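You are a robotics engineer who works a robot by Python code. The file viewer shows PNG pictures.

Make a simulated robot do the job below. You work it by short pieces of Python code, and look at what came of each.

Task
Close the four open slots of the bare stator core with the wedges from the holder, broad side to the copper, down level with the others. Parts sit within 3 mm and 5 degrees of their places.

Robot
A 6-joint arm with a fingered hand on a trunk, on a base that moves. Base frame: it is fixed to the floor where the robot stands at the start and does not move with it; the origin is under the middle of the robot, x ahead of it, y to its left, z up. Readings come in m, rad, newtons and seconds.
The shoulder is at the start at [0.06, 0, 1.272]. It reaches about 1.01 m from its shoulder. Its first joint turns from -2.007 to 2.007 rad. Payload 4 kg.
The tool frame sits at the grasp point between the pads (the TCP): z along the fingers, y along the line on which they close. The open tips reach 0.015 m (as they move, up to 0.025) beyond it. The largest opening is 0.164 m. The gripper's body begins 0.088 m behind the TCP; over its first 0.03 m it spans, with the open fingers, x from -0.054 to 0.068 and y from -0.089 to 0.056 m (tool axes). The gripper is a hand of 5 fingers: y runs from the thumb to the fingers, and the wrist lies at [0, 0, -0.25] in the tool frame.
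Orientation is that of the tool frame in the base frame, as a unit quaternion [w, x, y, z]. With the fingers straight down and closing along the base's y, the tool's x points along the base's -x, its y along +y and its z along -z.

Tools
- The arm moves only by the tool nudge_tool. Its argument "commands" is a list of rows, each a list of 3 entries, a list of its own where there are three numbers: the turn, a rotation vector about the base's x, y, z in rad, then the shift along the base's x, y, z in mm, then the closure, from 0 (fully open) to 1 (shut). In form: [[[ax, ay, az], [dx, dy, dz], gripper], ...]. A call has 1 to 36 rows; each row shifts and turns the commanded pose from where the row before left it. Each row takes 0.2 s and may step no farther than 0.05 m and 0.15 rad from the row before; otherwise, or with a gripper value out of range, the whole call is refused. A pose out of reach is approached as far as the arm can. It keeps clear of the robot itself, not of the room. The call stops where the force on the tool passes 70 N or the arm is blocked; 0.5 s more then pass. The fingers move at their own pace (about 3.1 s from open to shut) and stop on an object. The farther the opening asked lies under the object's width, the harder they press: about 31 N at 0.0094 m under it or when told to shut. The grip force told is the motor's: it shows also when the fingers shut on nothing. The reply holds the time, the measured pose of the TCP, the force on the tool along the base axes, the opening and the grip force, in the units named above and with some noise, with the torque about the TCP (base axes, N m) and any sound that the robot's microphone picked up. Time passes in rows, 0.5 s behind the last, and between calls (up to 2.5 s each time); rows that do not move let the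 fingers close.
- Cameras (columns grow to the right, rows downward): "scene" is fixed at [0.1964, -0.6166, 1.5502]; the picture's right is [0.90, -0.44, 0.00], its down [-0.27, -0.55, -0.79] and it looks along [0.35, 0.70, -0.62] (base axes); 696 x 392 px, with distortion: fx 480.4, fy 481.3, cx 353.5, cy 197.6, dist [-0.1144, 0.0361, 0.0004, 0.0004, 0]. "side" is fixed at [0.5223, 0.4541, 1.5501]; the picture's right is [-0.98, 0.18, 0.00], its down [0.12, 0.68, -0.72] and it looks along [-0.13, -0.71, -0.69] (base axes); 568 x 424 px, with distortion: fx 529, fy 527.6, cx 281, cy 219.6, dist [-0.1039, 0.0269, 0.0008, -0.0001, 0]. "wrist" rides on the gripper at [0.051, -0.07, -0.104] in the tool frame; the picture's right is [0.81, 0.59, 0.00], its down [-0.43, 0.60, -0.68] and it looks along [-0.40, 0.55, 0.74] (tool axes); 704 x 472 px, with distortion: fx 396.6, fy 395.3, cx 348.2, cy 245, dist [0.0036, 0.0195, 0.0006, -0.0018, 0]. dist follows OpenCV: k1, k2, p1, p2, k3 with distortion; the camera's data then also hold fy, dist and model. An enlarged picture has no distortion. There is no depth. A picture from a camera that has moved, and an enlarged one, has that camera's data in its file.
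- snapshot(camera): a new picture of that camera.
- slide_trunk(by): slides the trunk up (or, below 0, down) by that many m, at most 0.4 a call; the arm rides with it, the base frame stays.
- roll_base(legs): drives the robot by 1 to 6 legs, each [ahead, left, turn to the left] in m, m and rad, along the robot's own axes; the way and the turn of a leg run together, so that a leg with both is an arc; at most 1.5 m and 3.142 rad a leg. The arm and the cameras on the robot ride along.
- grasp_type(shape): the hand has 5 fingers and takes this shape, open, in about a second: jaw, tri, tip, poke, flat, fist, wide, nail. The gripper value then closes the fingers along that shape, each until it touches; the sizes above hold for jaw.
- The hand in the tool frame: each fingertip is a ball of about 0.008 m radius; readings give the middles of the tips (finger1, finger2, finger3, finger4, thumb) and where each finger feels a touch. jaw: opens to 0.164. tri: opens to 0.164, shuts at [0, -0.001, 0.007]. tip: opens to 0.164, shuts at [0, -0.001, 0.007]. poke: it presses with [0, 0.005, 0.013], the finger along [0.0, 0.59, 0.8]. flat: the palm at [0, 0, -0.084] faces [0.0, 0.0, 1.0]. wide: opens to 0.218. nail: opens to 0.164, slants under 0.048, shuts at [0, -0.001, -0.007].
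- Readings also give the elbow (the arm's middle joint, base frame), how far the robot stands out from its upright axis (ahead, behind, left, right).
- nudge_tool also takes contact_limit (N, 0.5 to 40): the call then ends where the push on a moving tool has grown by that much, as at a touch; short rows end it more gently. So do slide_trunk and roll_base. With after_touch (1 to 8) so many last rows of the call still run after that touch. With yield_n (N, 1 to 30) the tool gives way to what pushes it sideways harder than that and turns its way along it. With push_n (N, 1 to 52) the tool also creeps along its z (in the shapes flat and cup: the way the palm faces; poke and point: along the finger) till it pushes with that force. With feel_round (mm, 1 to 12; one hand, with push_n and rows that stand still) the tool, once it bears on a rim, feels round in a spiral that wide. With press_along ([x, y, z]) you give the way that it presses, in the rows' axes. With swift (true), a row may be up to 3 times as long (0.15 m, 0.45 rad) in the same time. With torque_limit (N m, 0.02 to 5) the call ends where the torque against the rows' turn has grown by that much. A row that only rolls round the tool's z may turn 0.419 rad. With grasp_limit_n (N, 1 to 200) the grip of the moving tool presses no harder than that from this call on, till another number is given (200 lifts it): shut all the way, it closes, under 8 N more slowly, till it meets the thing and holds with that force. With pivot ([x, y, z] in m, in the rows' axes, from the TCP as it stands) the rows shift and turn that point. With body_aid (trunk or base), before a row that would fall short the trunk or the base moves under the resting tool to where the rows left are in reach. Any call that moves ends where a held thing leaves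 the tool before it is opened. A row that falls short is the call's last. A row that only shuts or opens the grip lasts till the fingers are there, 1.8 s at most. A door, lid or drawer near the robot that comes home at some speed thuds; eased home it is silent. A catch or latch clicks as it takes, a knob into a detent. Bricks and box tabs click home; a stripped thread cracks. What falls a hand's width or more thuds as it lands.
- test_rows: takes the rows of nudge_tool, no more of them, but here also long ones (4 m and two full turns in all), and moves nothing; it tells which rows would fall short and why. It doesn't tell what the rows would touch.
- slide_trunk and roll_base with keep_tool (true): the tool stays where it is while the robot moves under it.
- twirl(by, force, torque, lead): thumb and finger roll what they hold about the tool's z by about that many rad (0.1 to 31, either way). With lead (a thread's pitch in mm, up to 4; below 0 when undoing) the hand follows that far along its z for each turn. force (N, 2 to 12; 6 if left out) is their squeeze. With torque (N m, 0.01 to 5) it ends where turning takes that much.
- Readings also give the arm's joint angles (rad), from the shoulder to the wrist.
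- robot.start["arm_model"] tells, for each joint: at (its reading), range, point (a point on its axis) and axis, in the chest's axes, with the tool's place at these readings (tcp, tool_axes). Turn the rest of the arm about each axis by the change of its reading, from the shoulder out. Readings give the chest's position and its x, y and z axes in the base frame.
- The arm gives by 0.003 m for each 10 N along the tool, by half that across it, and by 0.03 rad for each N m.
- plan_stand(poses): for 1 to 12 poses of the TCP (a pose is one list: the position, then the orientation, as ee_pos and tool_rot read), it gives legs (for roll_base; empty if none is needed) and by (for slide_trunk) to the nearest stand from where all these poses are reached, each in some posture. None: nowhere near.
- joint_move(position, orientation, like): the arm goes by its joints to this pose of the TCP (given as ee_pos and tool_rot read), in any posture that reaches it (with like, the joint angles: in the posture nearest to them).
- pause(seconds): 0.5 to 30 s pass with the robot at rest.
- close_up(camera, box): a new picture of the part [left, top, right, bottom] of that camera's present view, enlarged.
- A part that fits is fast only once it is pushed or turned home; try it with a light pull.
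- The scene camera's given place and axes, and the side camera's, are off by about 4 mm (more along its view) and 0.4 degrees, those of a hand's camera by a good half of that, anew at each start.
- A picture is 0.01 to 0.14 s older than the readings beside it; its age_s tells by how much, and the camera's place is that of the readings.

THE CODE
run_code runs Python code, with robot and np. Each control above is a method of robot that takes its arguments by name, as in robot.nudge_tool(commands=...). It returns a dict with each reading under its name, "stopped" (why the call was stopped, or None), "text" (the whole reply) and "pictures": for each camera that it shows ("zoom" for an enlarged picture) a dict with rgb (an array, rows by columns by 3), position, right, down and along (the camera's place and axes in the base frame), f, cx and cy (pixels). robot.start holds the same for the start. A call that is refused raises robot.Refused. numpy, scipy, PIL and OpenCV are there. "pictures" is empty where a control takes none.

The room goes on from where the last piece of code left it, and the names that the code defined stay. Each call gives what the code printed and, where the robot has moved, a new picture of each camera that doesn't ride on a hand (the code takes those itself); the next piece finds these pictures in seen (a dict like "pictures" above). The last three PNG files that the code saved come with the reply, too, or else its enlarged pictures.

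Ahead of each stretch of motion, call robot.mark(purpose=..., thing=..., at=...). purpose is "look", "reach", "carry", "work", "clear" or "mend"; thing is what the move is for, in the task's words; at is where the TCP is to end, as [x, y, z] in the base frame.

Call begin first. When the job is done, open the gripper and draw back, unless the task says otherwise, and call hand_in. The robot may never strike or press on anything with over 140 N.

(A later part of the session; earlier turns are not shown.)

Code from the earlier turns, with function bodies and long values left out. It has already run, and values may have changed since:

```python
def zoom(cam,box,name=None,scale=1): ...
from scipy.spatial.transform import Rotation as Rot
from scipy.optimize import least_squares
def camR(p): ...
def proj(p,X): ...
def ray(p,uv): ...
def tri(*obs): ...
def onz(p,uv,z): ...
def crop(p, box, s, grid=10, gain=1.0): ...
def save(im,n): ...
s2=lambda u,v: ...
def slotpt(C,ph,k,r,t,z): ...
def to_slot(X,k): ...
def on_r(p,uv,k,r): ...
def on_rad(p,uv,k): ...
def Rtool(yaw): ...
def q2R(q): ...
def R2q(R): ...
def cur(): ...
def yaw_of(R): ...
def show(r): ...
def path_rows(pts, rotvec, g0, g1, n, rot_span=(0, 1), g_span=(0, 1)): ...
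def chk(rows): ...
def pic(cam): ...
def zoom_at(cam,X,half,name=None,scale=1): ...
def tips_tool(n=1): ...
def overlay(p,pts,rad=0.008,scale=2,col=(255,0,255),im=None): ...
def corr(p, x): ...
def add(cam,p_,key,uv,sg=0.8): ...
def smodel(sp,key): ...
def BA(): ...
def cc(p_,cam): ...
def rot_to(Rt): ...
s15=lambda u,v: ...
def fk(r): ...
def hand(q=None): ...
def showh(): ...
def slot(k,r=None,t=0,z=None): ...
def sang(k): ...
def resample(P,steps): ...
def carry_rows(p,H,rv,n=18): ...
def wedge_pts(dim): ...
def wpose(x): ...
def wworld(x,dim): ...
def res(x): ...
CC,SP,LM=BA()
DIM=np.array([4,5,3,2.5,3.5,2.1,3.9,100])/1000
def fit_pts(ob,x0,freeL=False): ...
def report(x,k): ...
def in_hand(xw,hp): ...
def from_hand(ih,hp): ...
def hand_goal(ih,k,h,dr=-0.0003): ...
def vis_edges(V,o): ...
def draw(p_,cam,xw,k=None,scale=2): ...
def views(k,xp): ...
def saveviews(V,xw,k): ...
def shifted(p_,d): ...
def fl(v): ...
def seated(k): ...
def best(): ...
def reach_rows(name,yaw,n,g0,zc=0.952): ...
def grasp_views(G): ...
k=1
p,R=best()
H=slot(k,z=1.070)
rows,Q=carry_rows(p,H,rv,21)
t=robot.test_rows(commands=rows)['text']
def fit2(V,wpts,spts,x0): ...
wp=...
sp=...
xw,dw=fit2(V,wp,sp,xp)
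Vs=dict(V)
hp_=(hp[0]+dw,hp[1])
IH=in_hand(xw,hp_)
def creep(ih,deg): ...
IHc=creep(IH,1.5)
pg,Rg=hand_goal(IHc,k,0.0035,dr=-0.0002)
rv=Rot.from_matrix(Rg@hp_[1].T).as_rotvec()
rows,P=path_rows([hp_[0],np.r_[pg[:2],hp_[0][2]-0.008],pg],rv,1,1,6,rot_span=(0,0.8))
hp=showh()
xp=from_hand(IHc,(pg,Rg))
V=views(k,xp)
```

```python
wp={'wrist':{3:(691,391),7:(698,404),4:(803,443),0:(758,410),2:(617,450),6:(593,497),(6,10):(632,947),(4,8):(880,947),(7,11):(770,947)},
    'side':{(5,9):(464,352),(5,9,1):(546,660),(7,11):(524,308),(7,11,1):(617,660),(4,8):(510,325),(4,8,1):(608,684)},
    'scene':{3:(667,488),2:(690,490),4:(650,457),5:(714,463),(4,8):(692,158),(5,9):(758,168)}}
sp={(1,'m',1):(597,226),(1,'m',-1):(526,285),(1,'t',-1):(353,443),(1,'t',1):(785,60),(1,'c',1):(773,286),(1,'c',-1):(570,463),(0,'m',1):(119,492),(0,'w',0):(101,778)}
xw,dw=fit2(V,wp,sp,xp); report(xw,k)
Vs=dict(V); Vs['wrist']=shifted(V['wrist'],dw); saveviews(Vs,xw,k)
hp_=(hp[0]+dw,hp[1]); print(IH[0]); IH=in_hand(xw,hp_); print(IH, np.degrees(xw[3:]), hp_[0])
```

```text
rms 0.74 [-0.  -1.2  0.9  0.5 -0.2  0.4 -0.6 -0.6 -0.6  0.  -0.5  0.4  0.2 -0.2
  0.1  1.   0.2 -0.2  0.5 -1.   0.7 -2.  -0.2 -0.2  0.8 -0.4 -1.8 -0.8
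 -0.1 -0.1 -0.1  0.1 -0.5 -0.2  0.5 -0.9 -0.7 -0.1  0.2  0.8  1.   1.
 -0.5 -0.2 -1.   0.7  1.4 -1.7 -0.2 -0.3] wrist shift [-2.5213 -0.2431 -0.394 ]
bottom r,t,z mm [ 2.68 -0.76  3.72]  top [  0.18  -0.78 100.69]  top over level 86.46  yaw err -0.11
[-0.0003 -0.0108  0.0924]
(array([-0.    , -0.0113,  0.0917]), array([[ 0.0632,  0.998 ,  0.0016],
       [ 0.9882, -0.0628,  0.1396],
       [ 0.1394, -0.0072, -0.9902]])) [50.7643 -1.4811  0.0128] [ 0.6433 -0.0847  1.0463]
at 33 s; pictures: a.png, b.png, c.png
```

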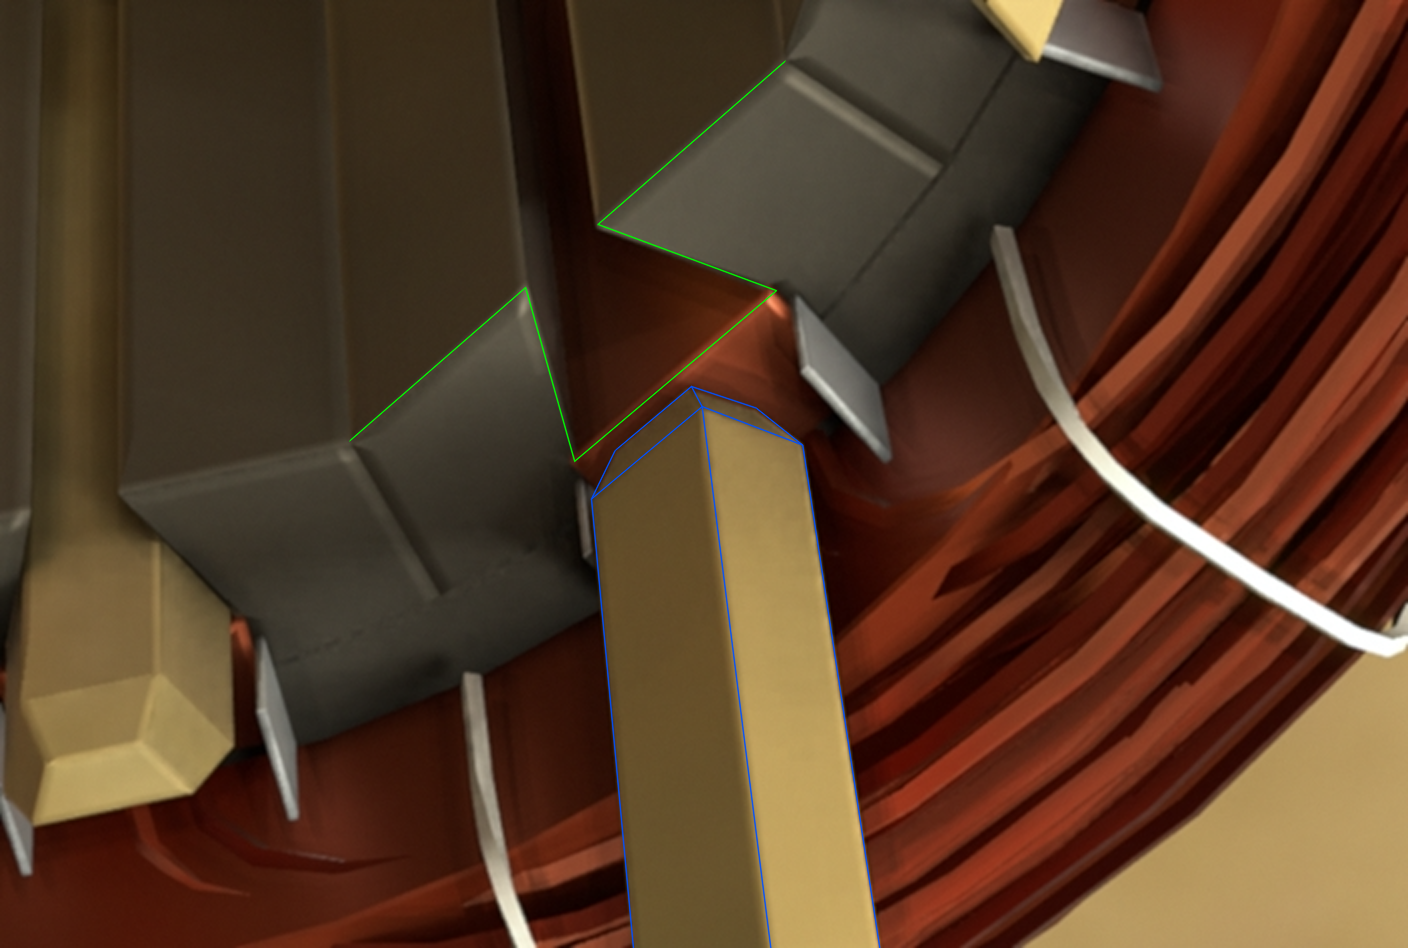

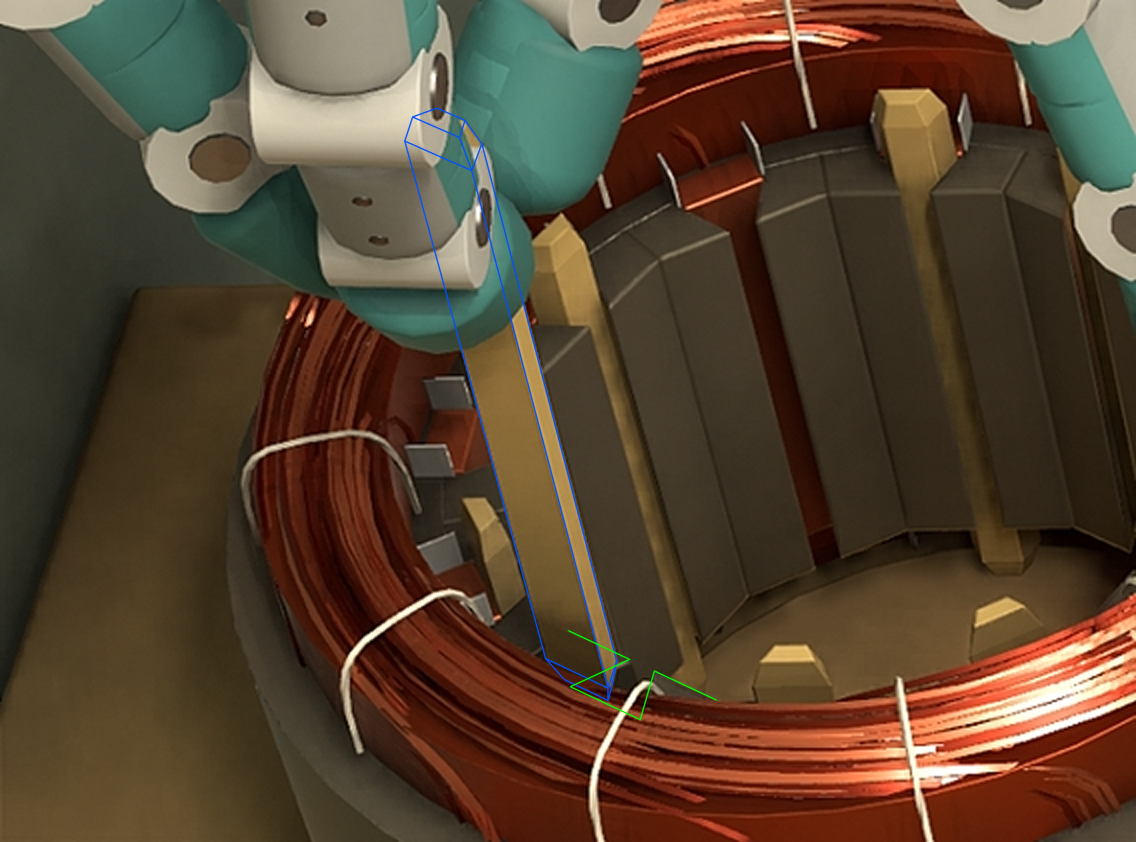

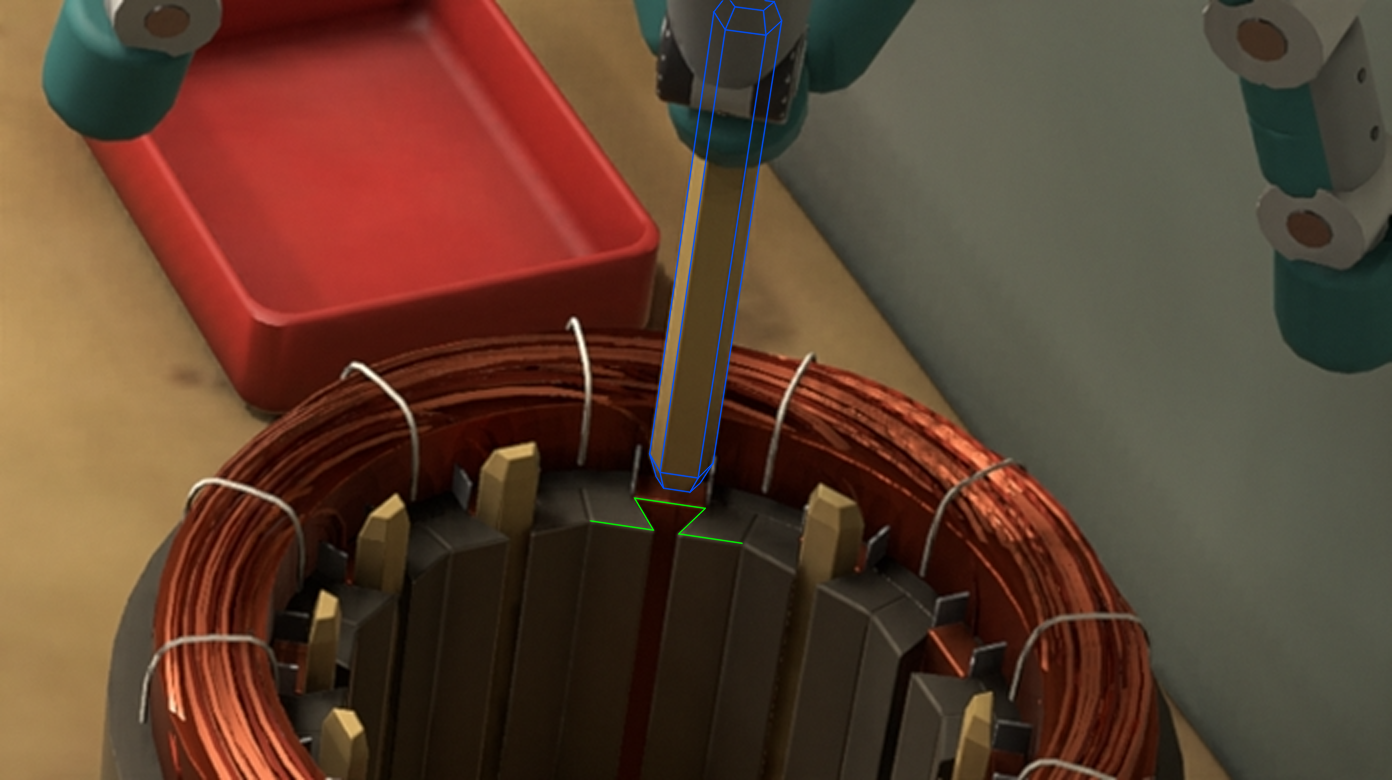

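```python
def insert_rows(IH,hp_,k,zend=0.9895,h=0.003,dr=-0.0005):
    pg,Rg=hand_goal(IH,k,h,dr=dr); rv=Rot.from_matrix(Rg@hp_[1].T).as_rotvec(); d=(pg-hp_[0])*1000; print('correction',d,np.degrees(rv))
    rows=[[fl(rv*0.65),fl(d*[0.65,0.65,0.3]),1.0],[fl(rv*0.35),fl(d*[0.35,0.35,0.7]),1.0]]
    D=(pg[2]-zend)*1000; st_=[2,2.5,3.5]; rest=D-sum(st_)-3; m=int(np.ceil(rest/4.9)); st_+=[rest/m]*m+[3]
    return rows+[[[0,0,0],[0,0,-float(s)],1.0] for s in st_],np.r_[pg[:2],zend]
rows,E=insert_rows(IH,hp_,k); chk(rows)
robot.mark(purpose='carry',thing='wedge into the open slot',at=fl(E))
show(robot.nudge_tool(commands=rows,contact_limit=4)); hp=showh()
V=views(k,np.r_[slot(k,z=0.945),0,0,0]); saveviews(V,None,None)
```

```text
correction [-1.1016 -0.129  -0.6458] [-1.1562  0.9257  0.1139]
rows 16 max step 4.5 max turn 0.017
t 37.0 p [ 0.6427 -0.0859  0.9888] yaw 46.92 z-axis [ 0.0884  0.1046 -0.9906] F [0.6, -1.1, -0.3] T [0.04, -0.02, -0.03] w 0.0014 gf 7.2 stop None
    fingertips: [[0.0895, -0.0294, 0.0048], [0.0063, 0.0074, 0.008], [-0.0059, 0.0096, 0.0077], [-0.0882, -0.0293, 0.0049], [-0.0002, -0.0072, 0.0047]] | touch: [-, [0.0025, 0.0053, 0.0069], [-0.0019, 0.0059, 0.0064], -, [-0.0004, -0.0011, 0.0064]]
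  hand by camera [ 0.6435 -0.0856  0.9887] yaw 47.02 z [ 0.0926  0.1067 -0.99  ]  minus reading (tool axes, mm) [-0.4028  0.7077  0.1908]
at 37 s; pictures: scene, side, a.png, b.png, c.png
```

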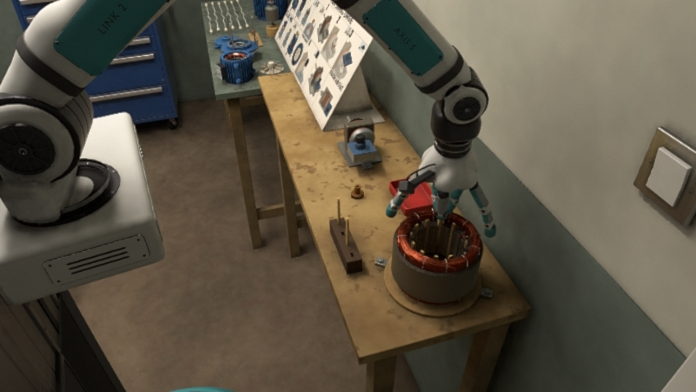

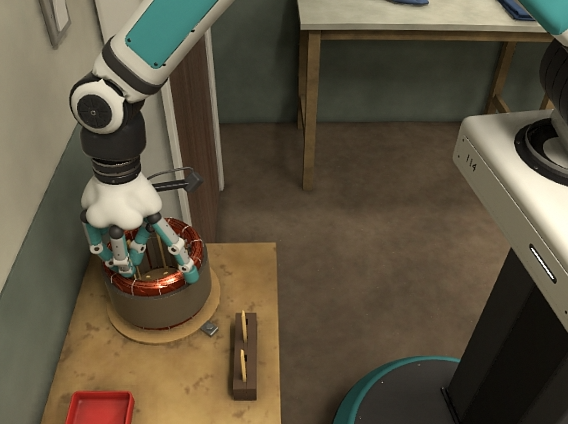

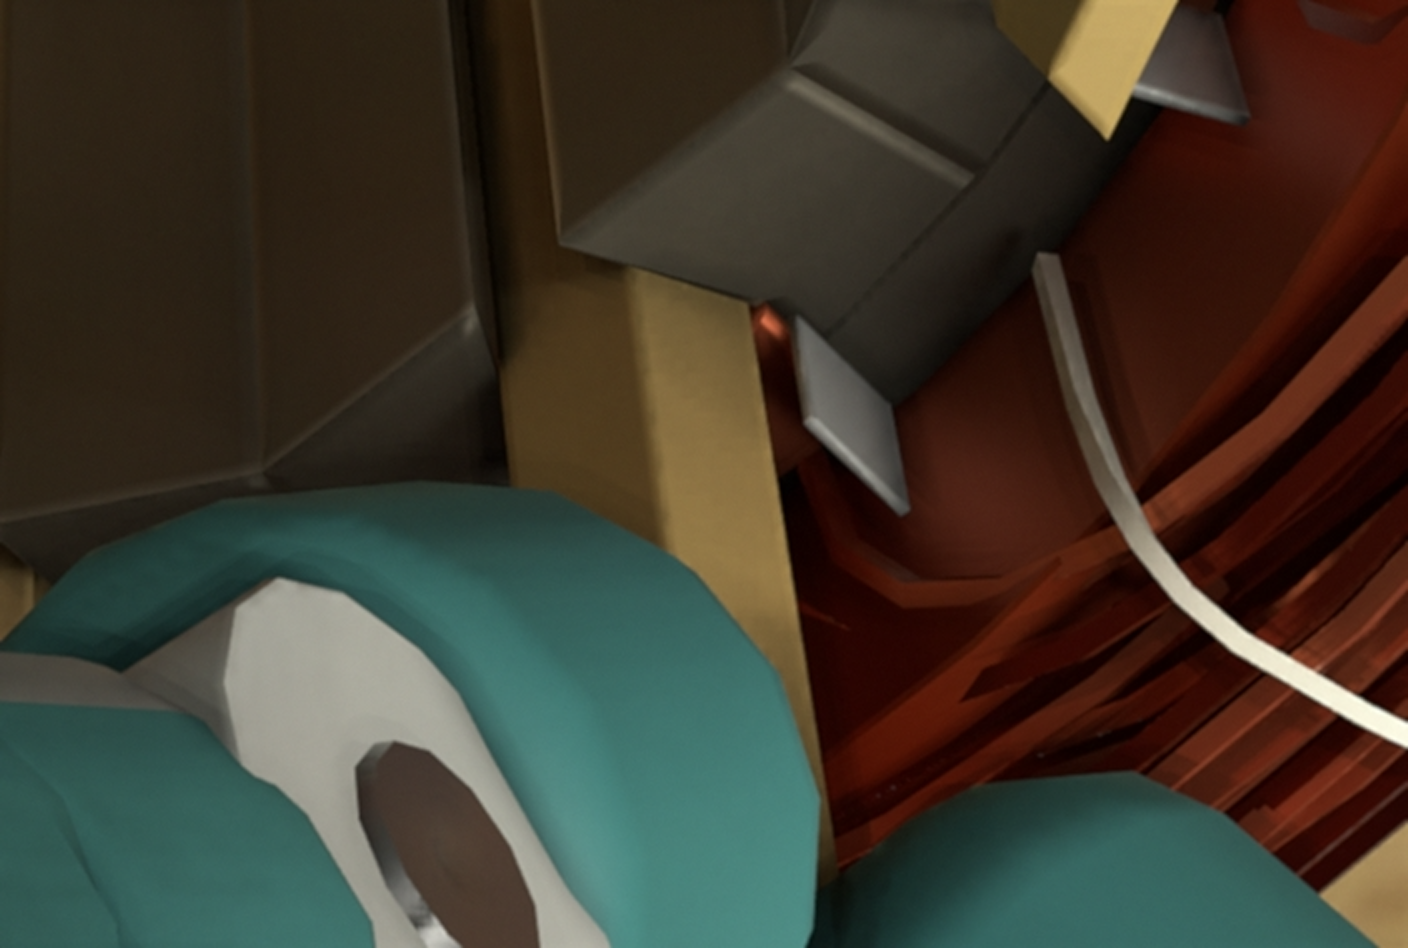

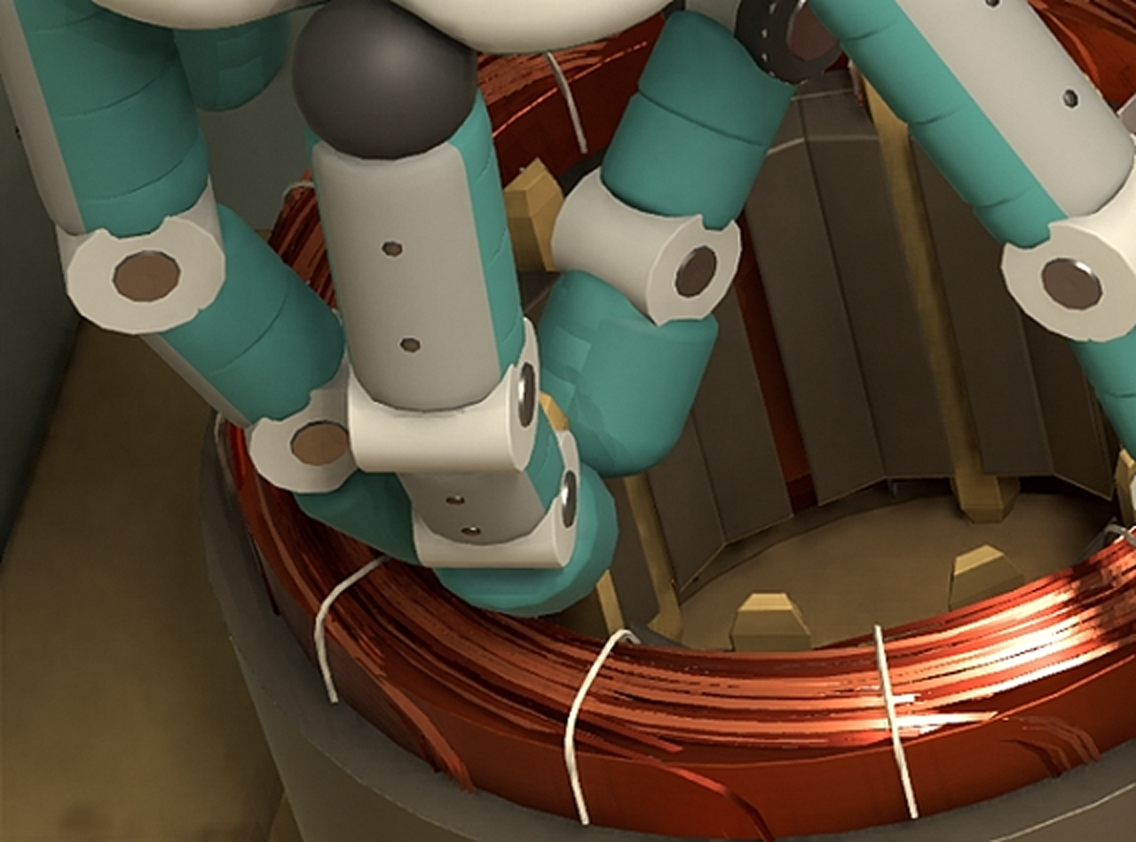

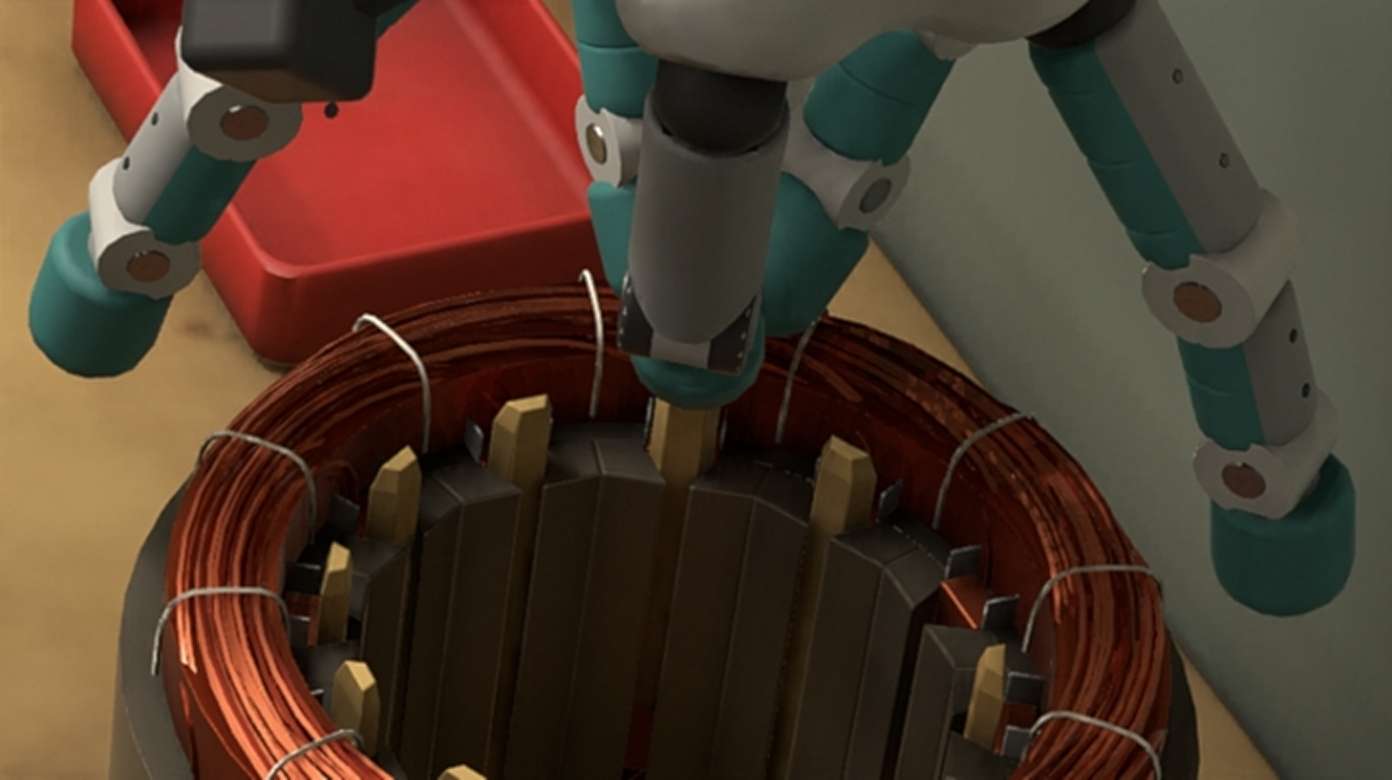

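```python
robot.mark(purpose='clear',thing='wedge in its slot',at=fl(hp[0]+[0,0,0.008]))
show(robot.nudge_tool(commands=[[[0,0,0],[0,0,0],0.89],[[0,0,0],[0,0,3],0.89],[[0,0,0],[0,0,5],0.89]])); hp=showh()
def check_seat(k):
    V=views(k,np.r_[slot(k,z=0.945),0,0,0]); saveviews(V,seated(k),None); return V
V=check_seat(k)
```

```text
t 38.9 p [ 0.6418 -0.0843  0.9961] yaw 46.92 z-axis [ 0.0884  0.1046 -0.9906] F [0.3, 0.3, 0.0] T [-0.01, -0.03, -0.02] w 0.0185 gf 0.0 stop None
    fingertips: [[0.1123, -0.037, -0.0114], [0.0103, 0.0136, 0.0058], [-0.0096, 0.0142, 0.0053], [-0.1117, -0.0374, -0.0096], [-0.0003, -0.0169, 0.0077]]
  hand by camera [ 0.6426 -0.0839  0.9965] yaw 46.98 z [ 0.09    0.1076 -0.9901]  minus reading (tool axes, mm) [-0.2753  0.8528 -0.2688]
at 39 s; pictures: scene, side, a.png, b.png, c.png
```

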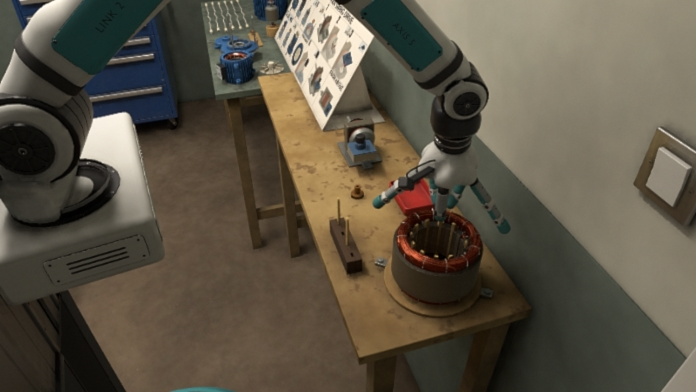

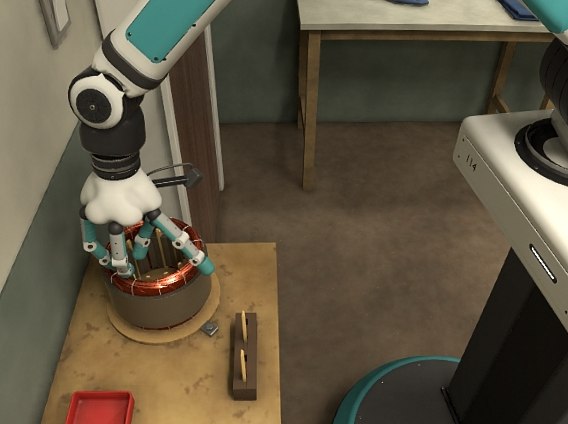

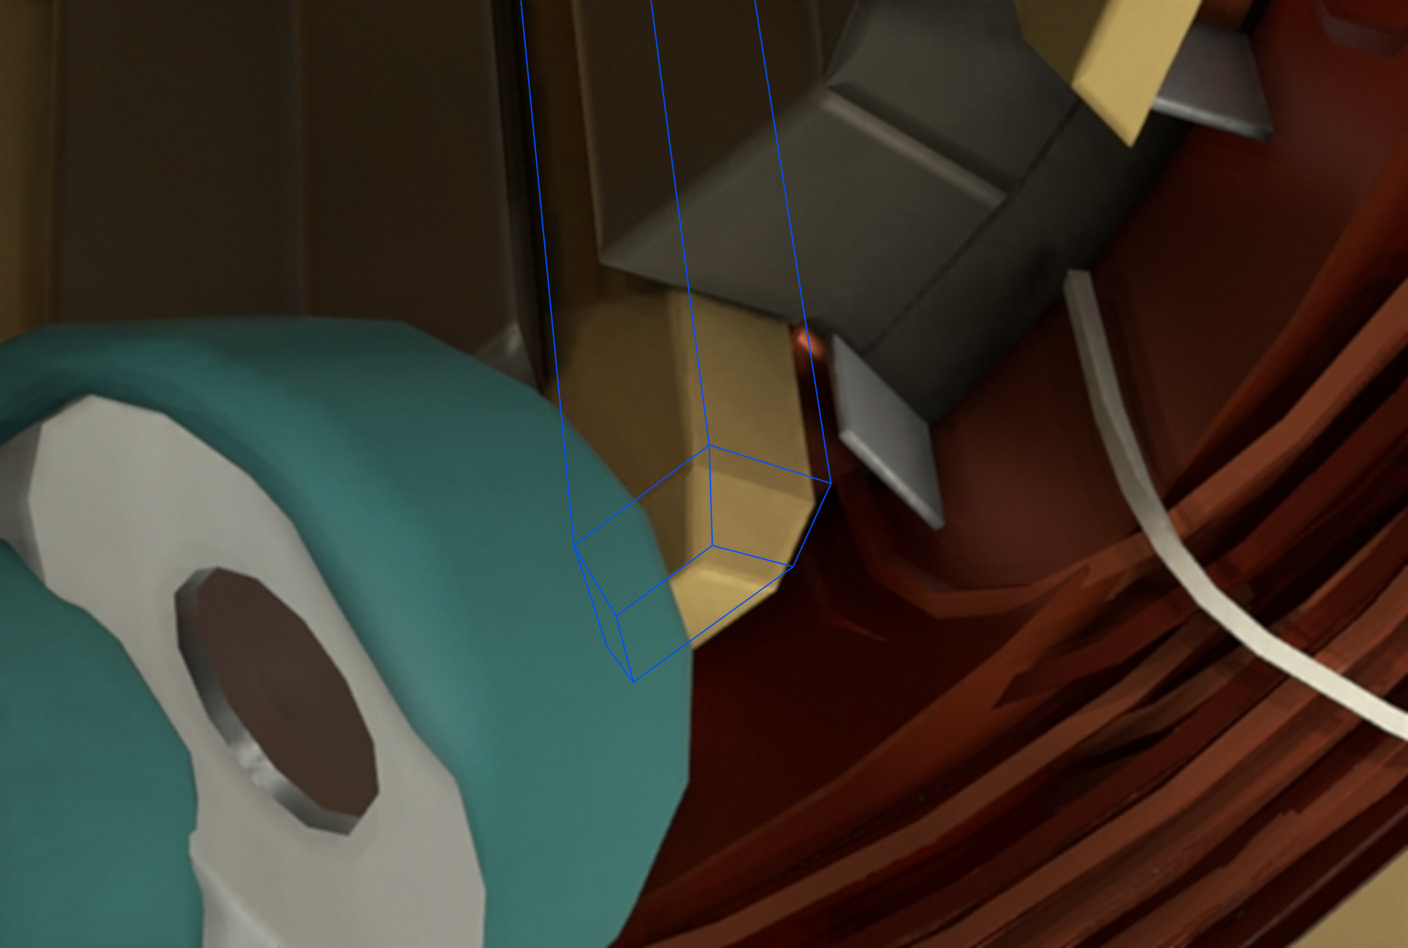

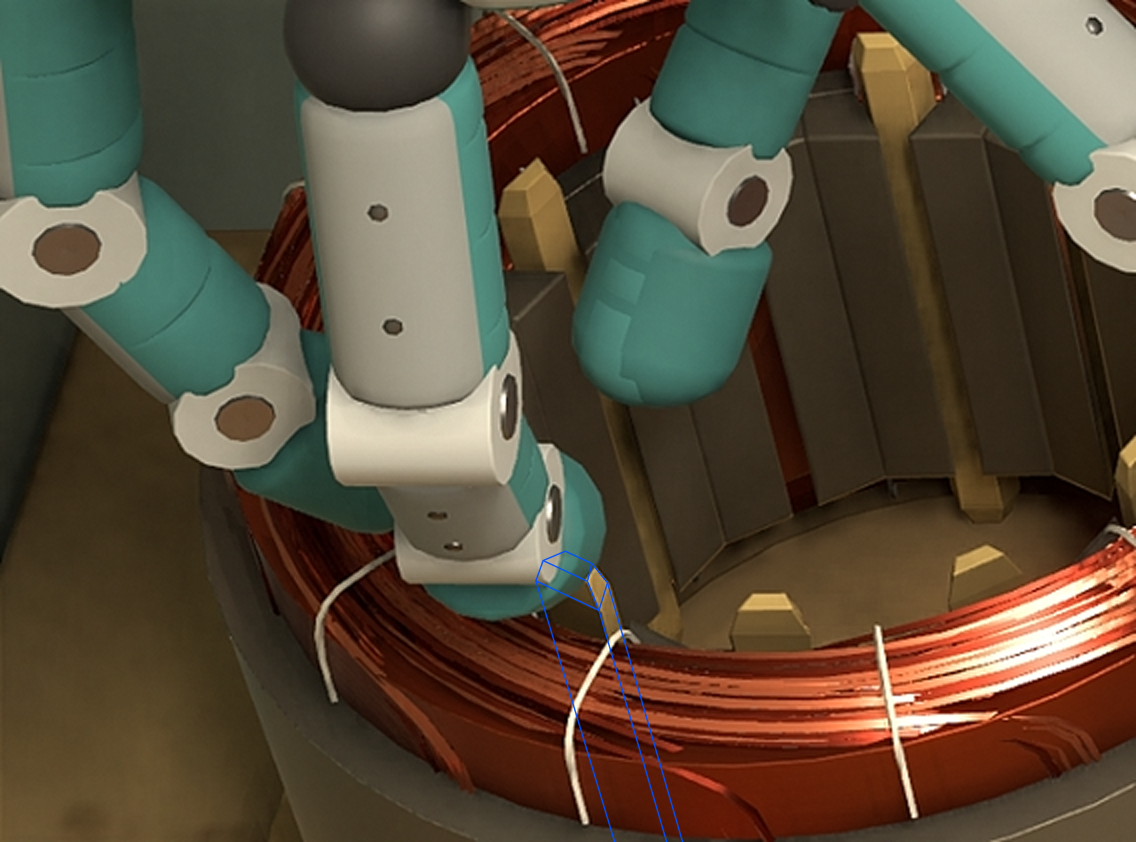

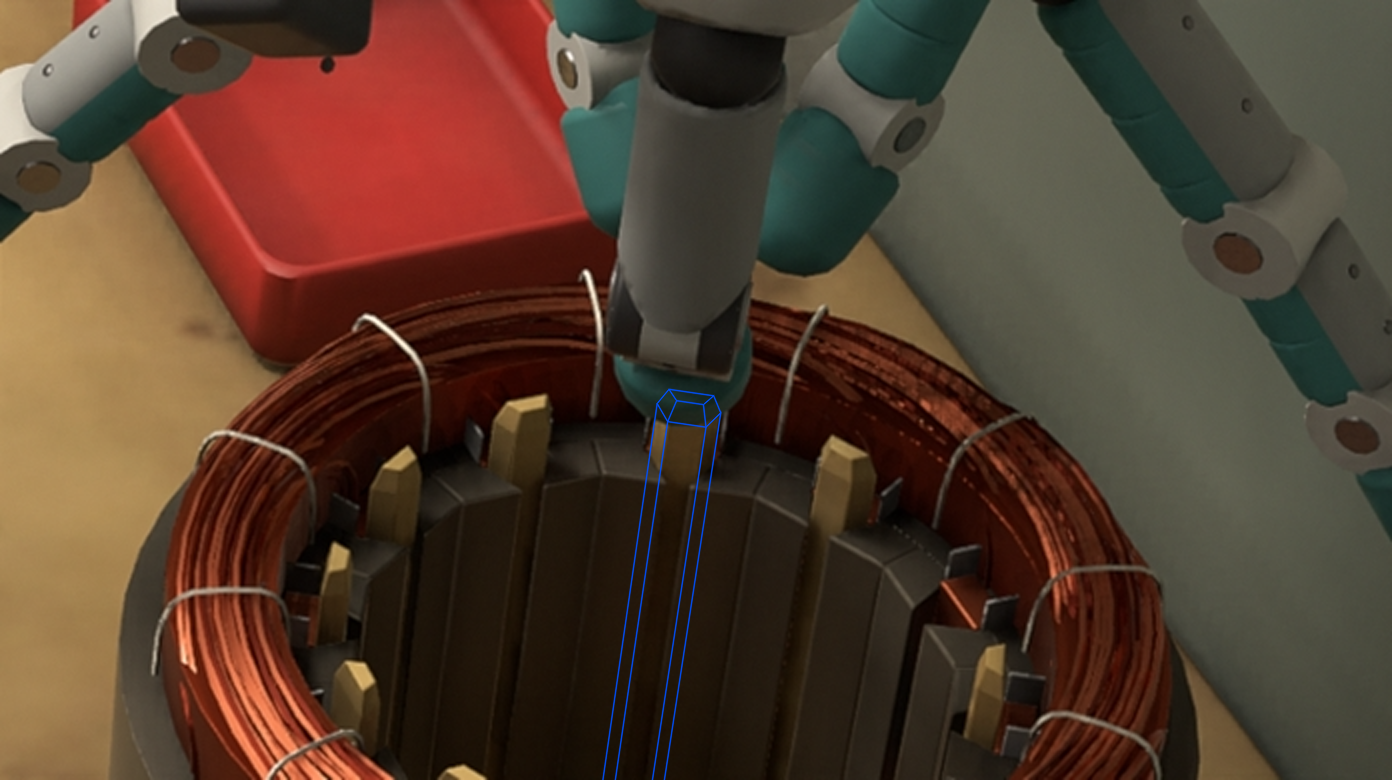

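```python
def reach_rows(name,yaw,n,g0,zc=0.952):
    p,R=best(); Rg=Rtool(yaw); G=LM[name]-0.0015*Rg[:,1]; G[2]=zc
    rv=Rot.from_matrix(Rg@R.T).as_rotvec(); zt=1.02
    rows,P=path_rows([p,np.r_[p[:2],zt],np.r_[(p[:2]+G[:2])/2,zt+0.01],np.r_[G[:2],zt+0.005],np.r_[G[:2],0.995],np.r_[G[:2],0.975],G],rv,g0,0.83,n,rot_span=(0.05,0.75),g_span=(0.1,0.5))
    return rows,P,G
rows,P,G=reach_rows('W1',-9.2,16,0.89); chk(rows)
t=robot.test_rows(commands=rows)['text']; print(t)
if t.startswith('every'):
    robot.mark(purpose='reach',thing='wedge in the holder',at=fl(G))
    show(robot.nudge_tool(commands=rows)); hp=showh(); print('G',G)
    V=grasp_views(G)
    S1=zoom_at('side',slot(1,z=0.96),47); S2=zoom_at('scene',slot(1,z=0.95),58)
    save(np.hstack([draw(S1,'side',seated(1))[200:640,300:800],draw(S2,'scene',seated(1))[140:580,450:950]]),'c.png')
```

```text
rows 16 max step 20.9 max turn 0.111
every row is in reach
fingertips at the last pose, as now bent (base frame): [[0.472, 0.125, 0.963], [0.506, 0.016, 0.947], [0.503, -0.004, 0.947], [0.436, -0.096, 0.963], [0.474, 0.011, 0.946]]
t 42.4 p [0.4904 0.0063 0.9527] yaw -9.33 z-axis [-0.0035 -0.0082 -1.    ] F [0.4, -0.3, 0.1] T [0.0, 0.04, 0.02] w 0.028 gf 0.0 stop None
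    fingertips: [[0.1123, -0.037, -0.0114], [0.0135, 0.0172, 0.0064], [-0.0127, 0.0177, 0.0064], [-0.1131, -0.0361, -0.0105], [0.0001, -0.0223, 0.0072]]
  hand by camera [0.491  0.0059 0.9535] yaw -9.24 z [-0.0017 -0.011  -0.9999]  minus reading (tool axes, mm) [-0.2608  0.6702 -0.7762]
G [0.4906 0.0082 0.952 ]
at 42 s; pictures: scene, side, a.png, b.png, c.png
```

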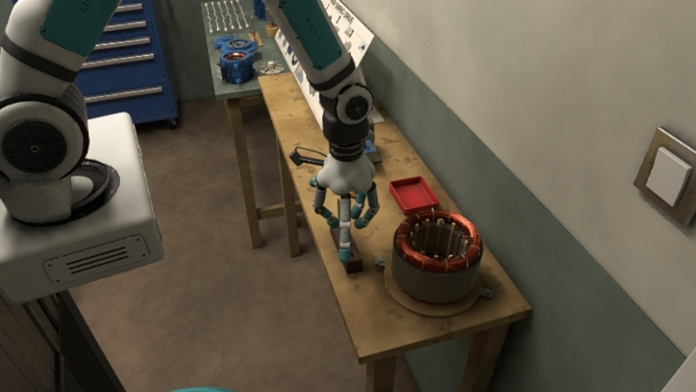

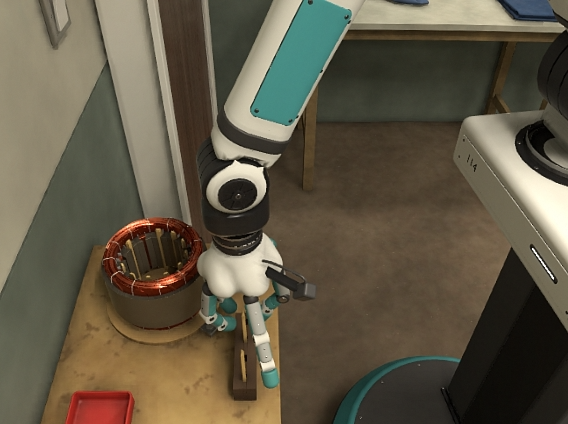

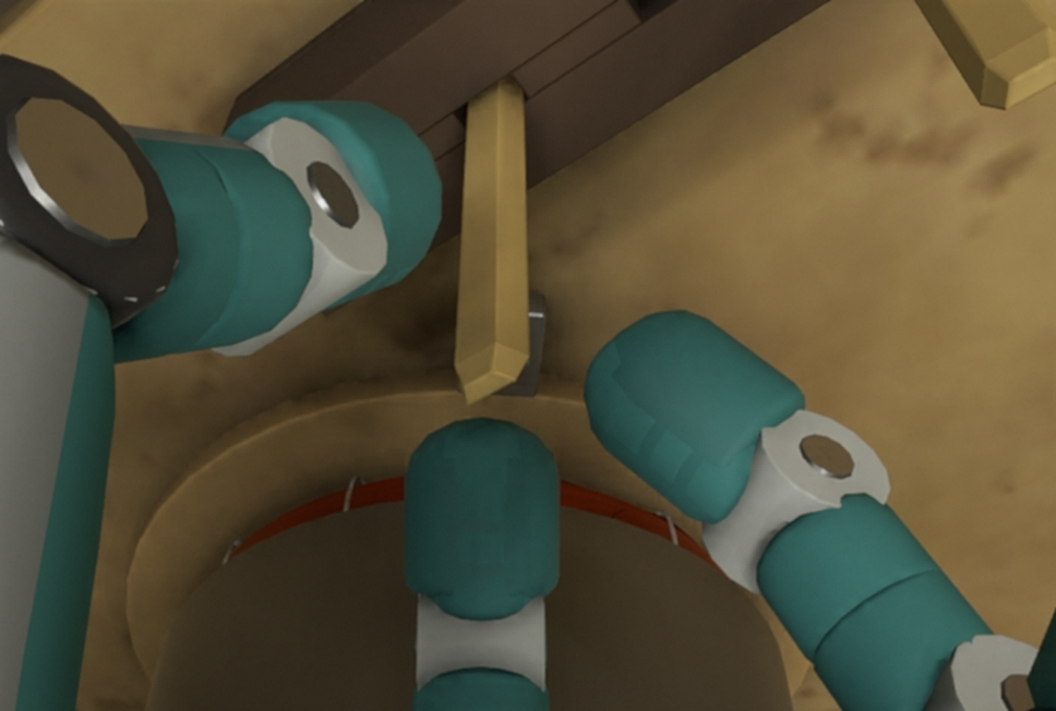

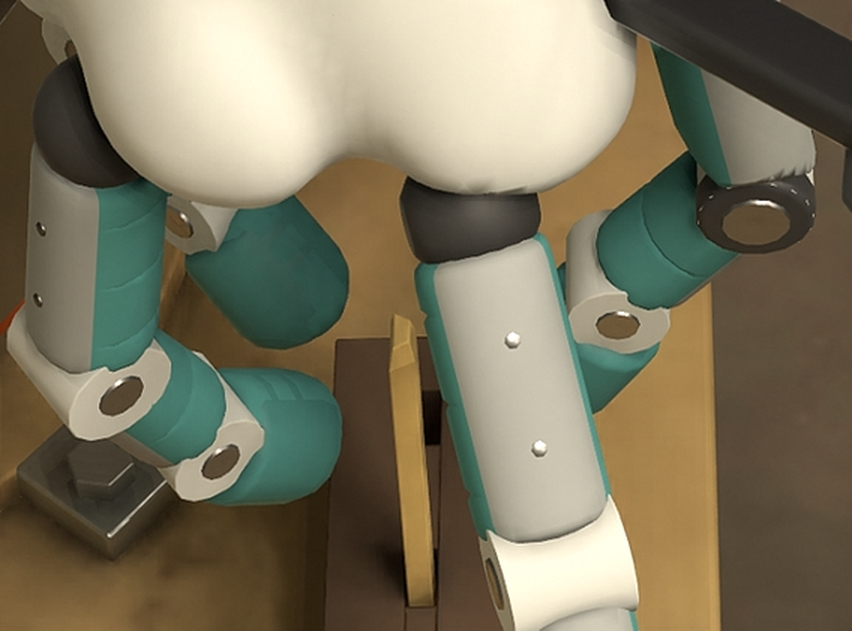

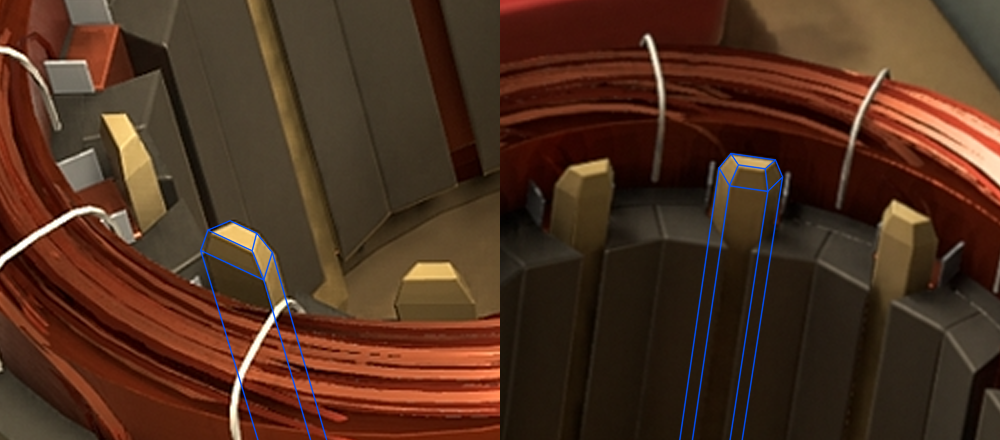

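```python
show(robot.nudge_tool(commands=[[[0,0,0],[0,0,0],1.0],[[0,0,0],[0,0,0],1.0]],grasp_limit_n=10)); hp=showh()
V=grasp_views(G)
```

```text
t 44.1 p [0.4905 0.0062 0.953 ] yaw -9.33 z-axis [-0.0035 -0.0082 -1.    ] F [0.2, 0.1, 0.2] T [0.03, 0.0, -0.01] w 0.0009 gf 9.9 stop None
    mean force: [-0.04, -0.02, 0.15] | fingertips: [[0.1047, -0.0339, -0.0046], [0.0079, 0.0088, 0.0072], [-0.0054, 0.0088, 0.0064], [-0.1061, -0.0349, -0.0056], [-0.0003, -0.0057, 0.0071]] | touch: [-, [0.0042, 0.0054, 0.0072], [-0.0024, 0.0049, 0.0068], -, [-0.0001, -0.0013, 0.0068]]
  hand by camera [0.4911 0.0059 0.9537] yaw -9.24 z [-0.0007 -0.0109 -0.9999]  minus reading (tool axes, mm) [-0.2491  0.6743 -0.7312]
at 44 s; pictures: scene, side, a.png, b.png, c.png
```

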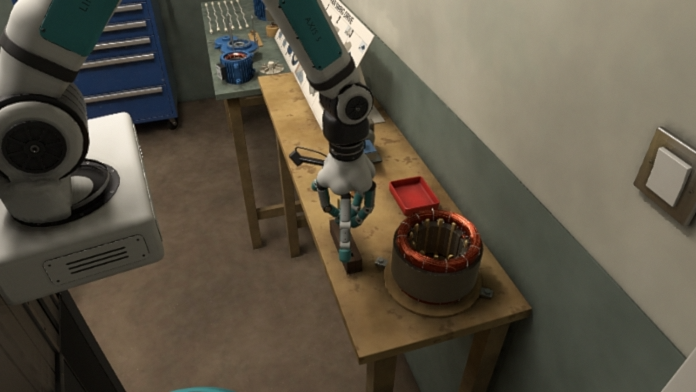

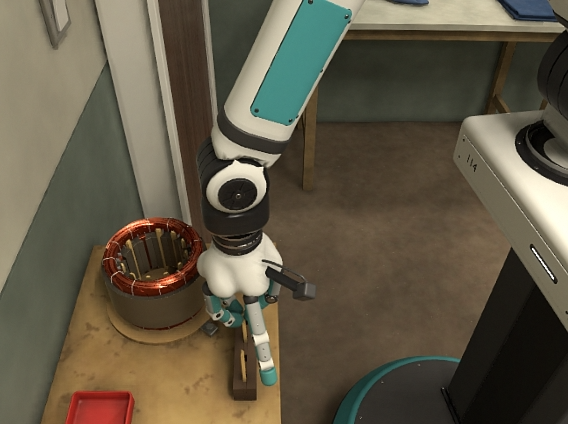

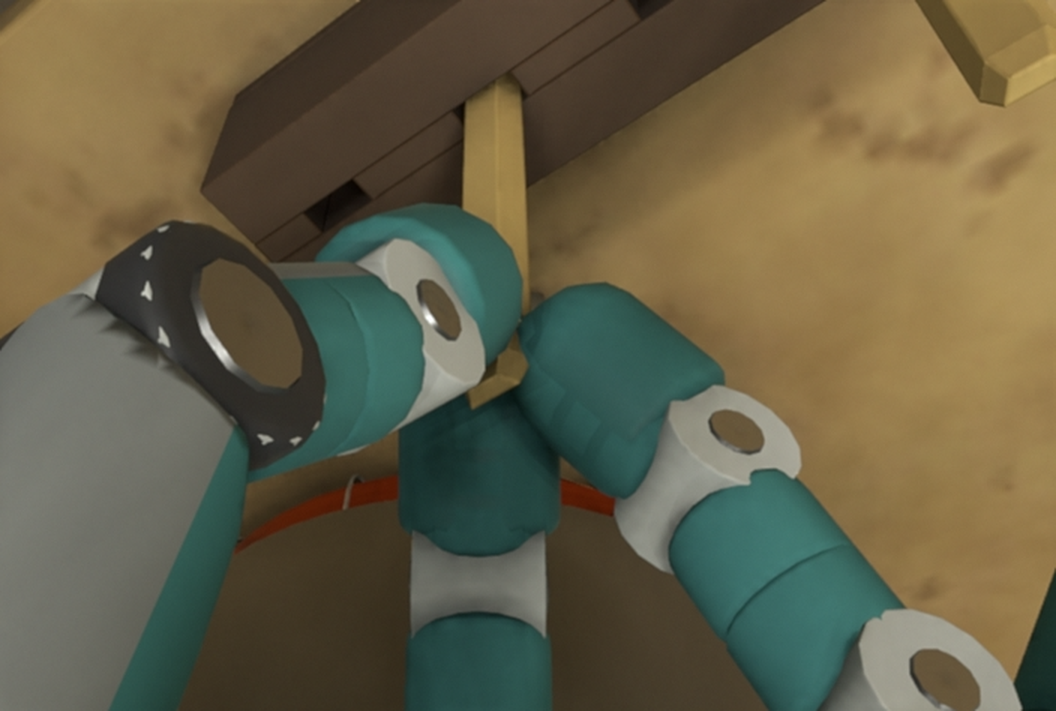

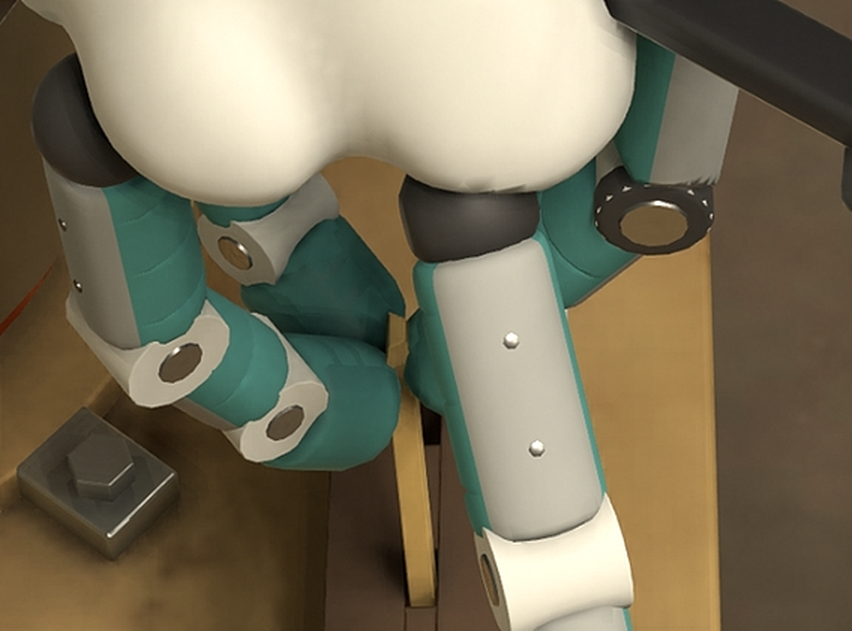

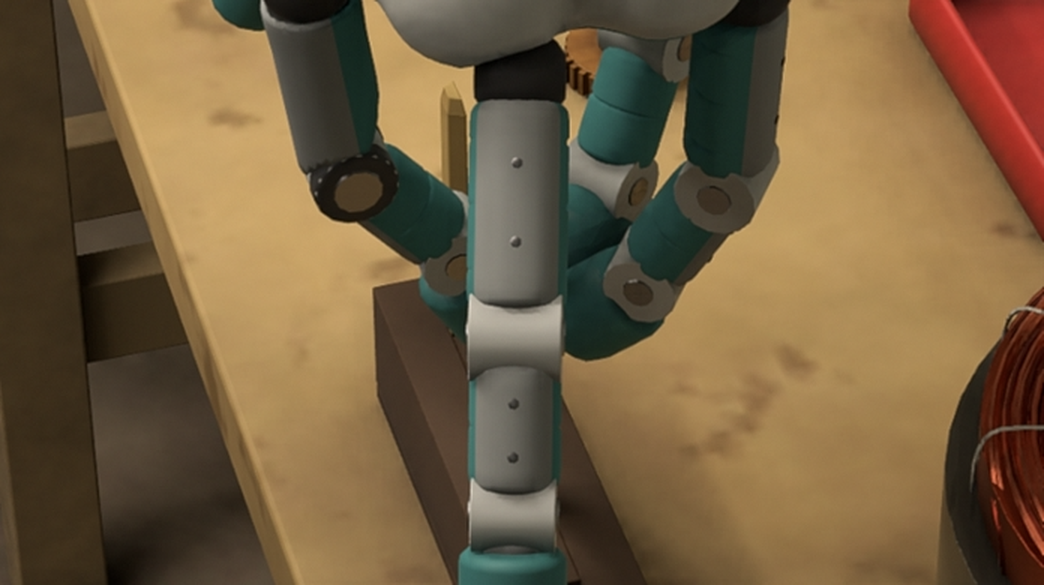

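```python
def carry(k,n,z=1.073,dyaw=0):
    global hp,xp,V
    p,R=best(); Rg=Rtool(sang(k)+dyaw); H=slot(k,z=z)
    rv=Rot.from_matrix(Rg@R.T).as_rotvec()
    rows,Q=carry_rows(p,H,rv,n); chk(rows); print(np.c_[Q,np.linalg.norm(Q[:,:2]-SP[:2],axis=1),Q[:,2]-0.095][5:])
    t=robot.test_rows(commands=rows)['text']; print(t)
    assert t.startswith('every') and max(np.linalg.norm(r[0]) for r in rows)<0.15
    robot.mark(purpose='carry',thing='wedge to the open slot',at=fl(slot(k,z=0.99)))
    show(robot.nudge_tool(commands=rows)); hp=showh()
    xp=np.r_[hp[0]+hp[1][:,2]*0.094,np.radians(sang(k)),0,0]
    V=views(k,xp-[0,0,0.012,0,0,0]); saveviews(V,None,None)
k=11; carry(k,18)
```

```text
rows 18 max step 21.2 max turn 0.001
[[ 0.4948  0.0028  1.0268  0.1711  0.9318]
 [ 0.503  -0.0036  1.0451  0.1608  0.9501]
 [ 0.5153 -0.0134  1.0592  0.1453  0.9642]
 [ 0.53   -0.0251  1.0688  0.1267  0.9738]
 [ 0.5458 -0.0377  1.0751  0.107   0.9801]
 [ 0.562  -0.0506  1.0794  0.087   0.9844]
 [ 0.5784 -0.0636  1.0825  0.0671  0.9875]
 [ 0.5948 -0.0767  1.0847  0.0481  0.9897]
 [ 0.6114 -0.0899  1.0859  0.0318  0.9909]
 [ 0.6279 -0.103   1.086   0.0243  0.991 ]
 [ 0.6426 -0.1147  1.0847  0.0312  0.9897]
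 [ 0.6534 -0.1233  1.0818  0.0412  0.9868]
 [ 0.6598 -0.1284  1.0772  0.048   0.9822]
 [ 0.6612 -0.1295  1.073   0.0496  0.978 ]]
every row is in reach
fingertips at the last pose, as now bent (base frame): [[0.645, -0.018, 1.078], [0.671, -0.122, 1.065], [0.669, -0.135, 1.065], [0.611, -0.227, 1.077], [0.655, -0.126, 1.065]]
t 48.2 p [ 0.6624 -0.1278  1.0724] yaw -9.08 z-axis [-0.0013  0.0015 -1.    ] F [0.1, -0.1, -0.1] T [0.01, 0.01, 0.01] w 0.0013 gf 9.8 stop None
    fingertips: [[0.0894, -0.029, 0.0045], [0.007, 0.0089, 0.0057], [-0.0054, 0.0088, 0.0064], [-0.0884, -0.0291, 0.0047], [-0.0003, -0.0057, 0.0071]] | touch: [-, [0.0041, 0.0052, 0.0054], [-0.0019, 0.0056, 0.0067], -, [0.0, -0.0008, 0.0069]]
  hand by camera [ 0.6637 -0.128   1.0723] yaw -9.11 z [-0.0017  0.0007 -1.    ]  minus reading (tool axes, mm) [0.0028 1.2744 0.1463]
at 48 s; pictures: scene, side, a.png, b.png, c.png
```

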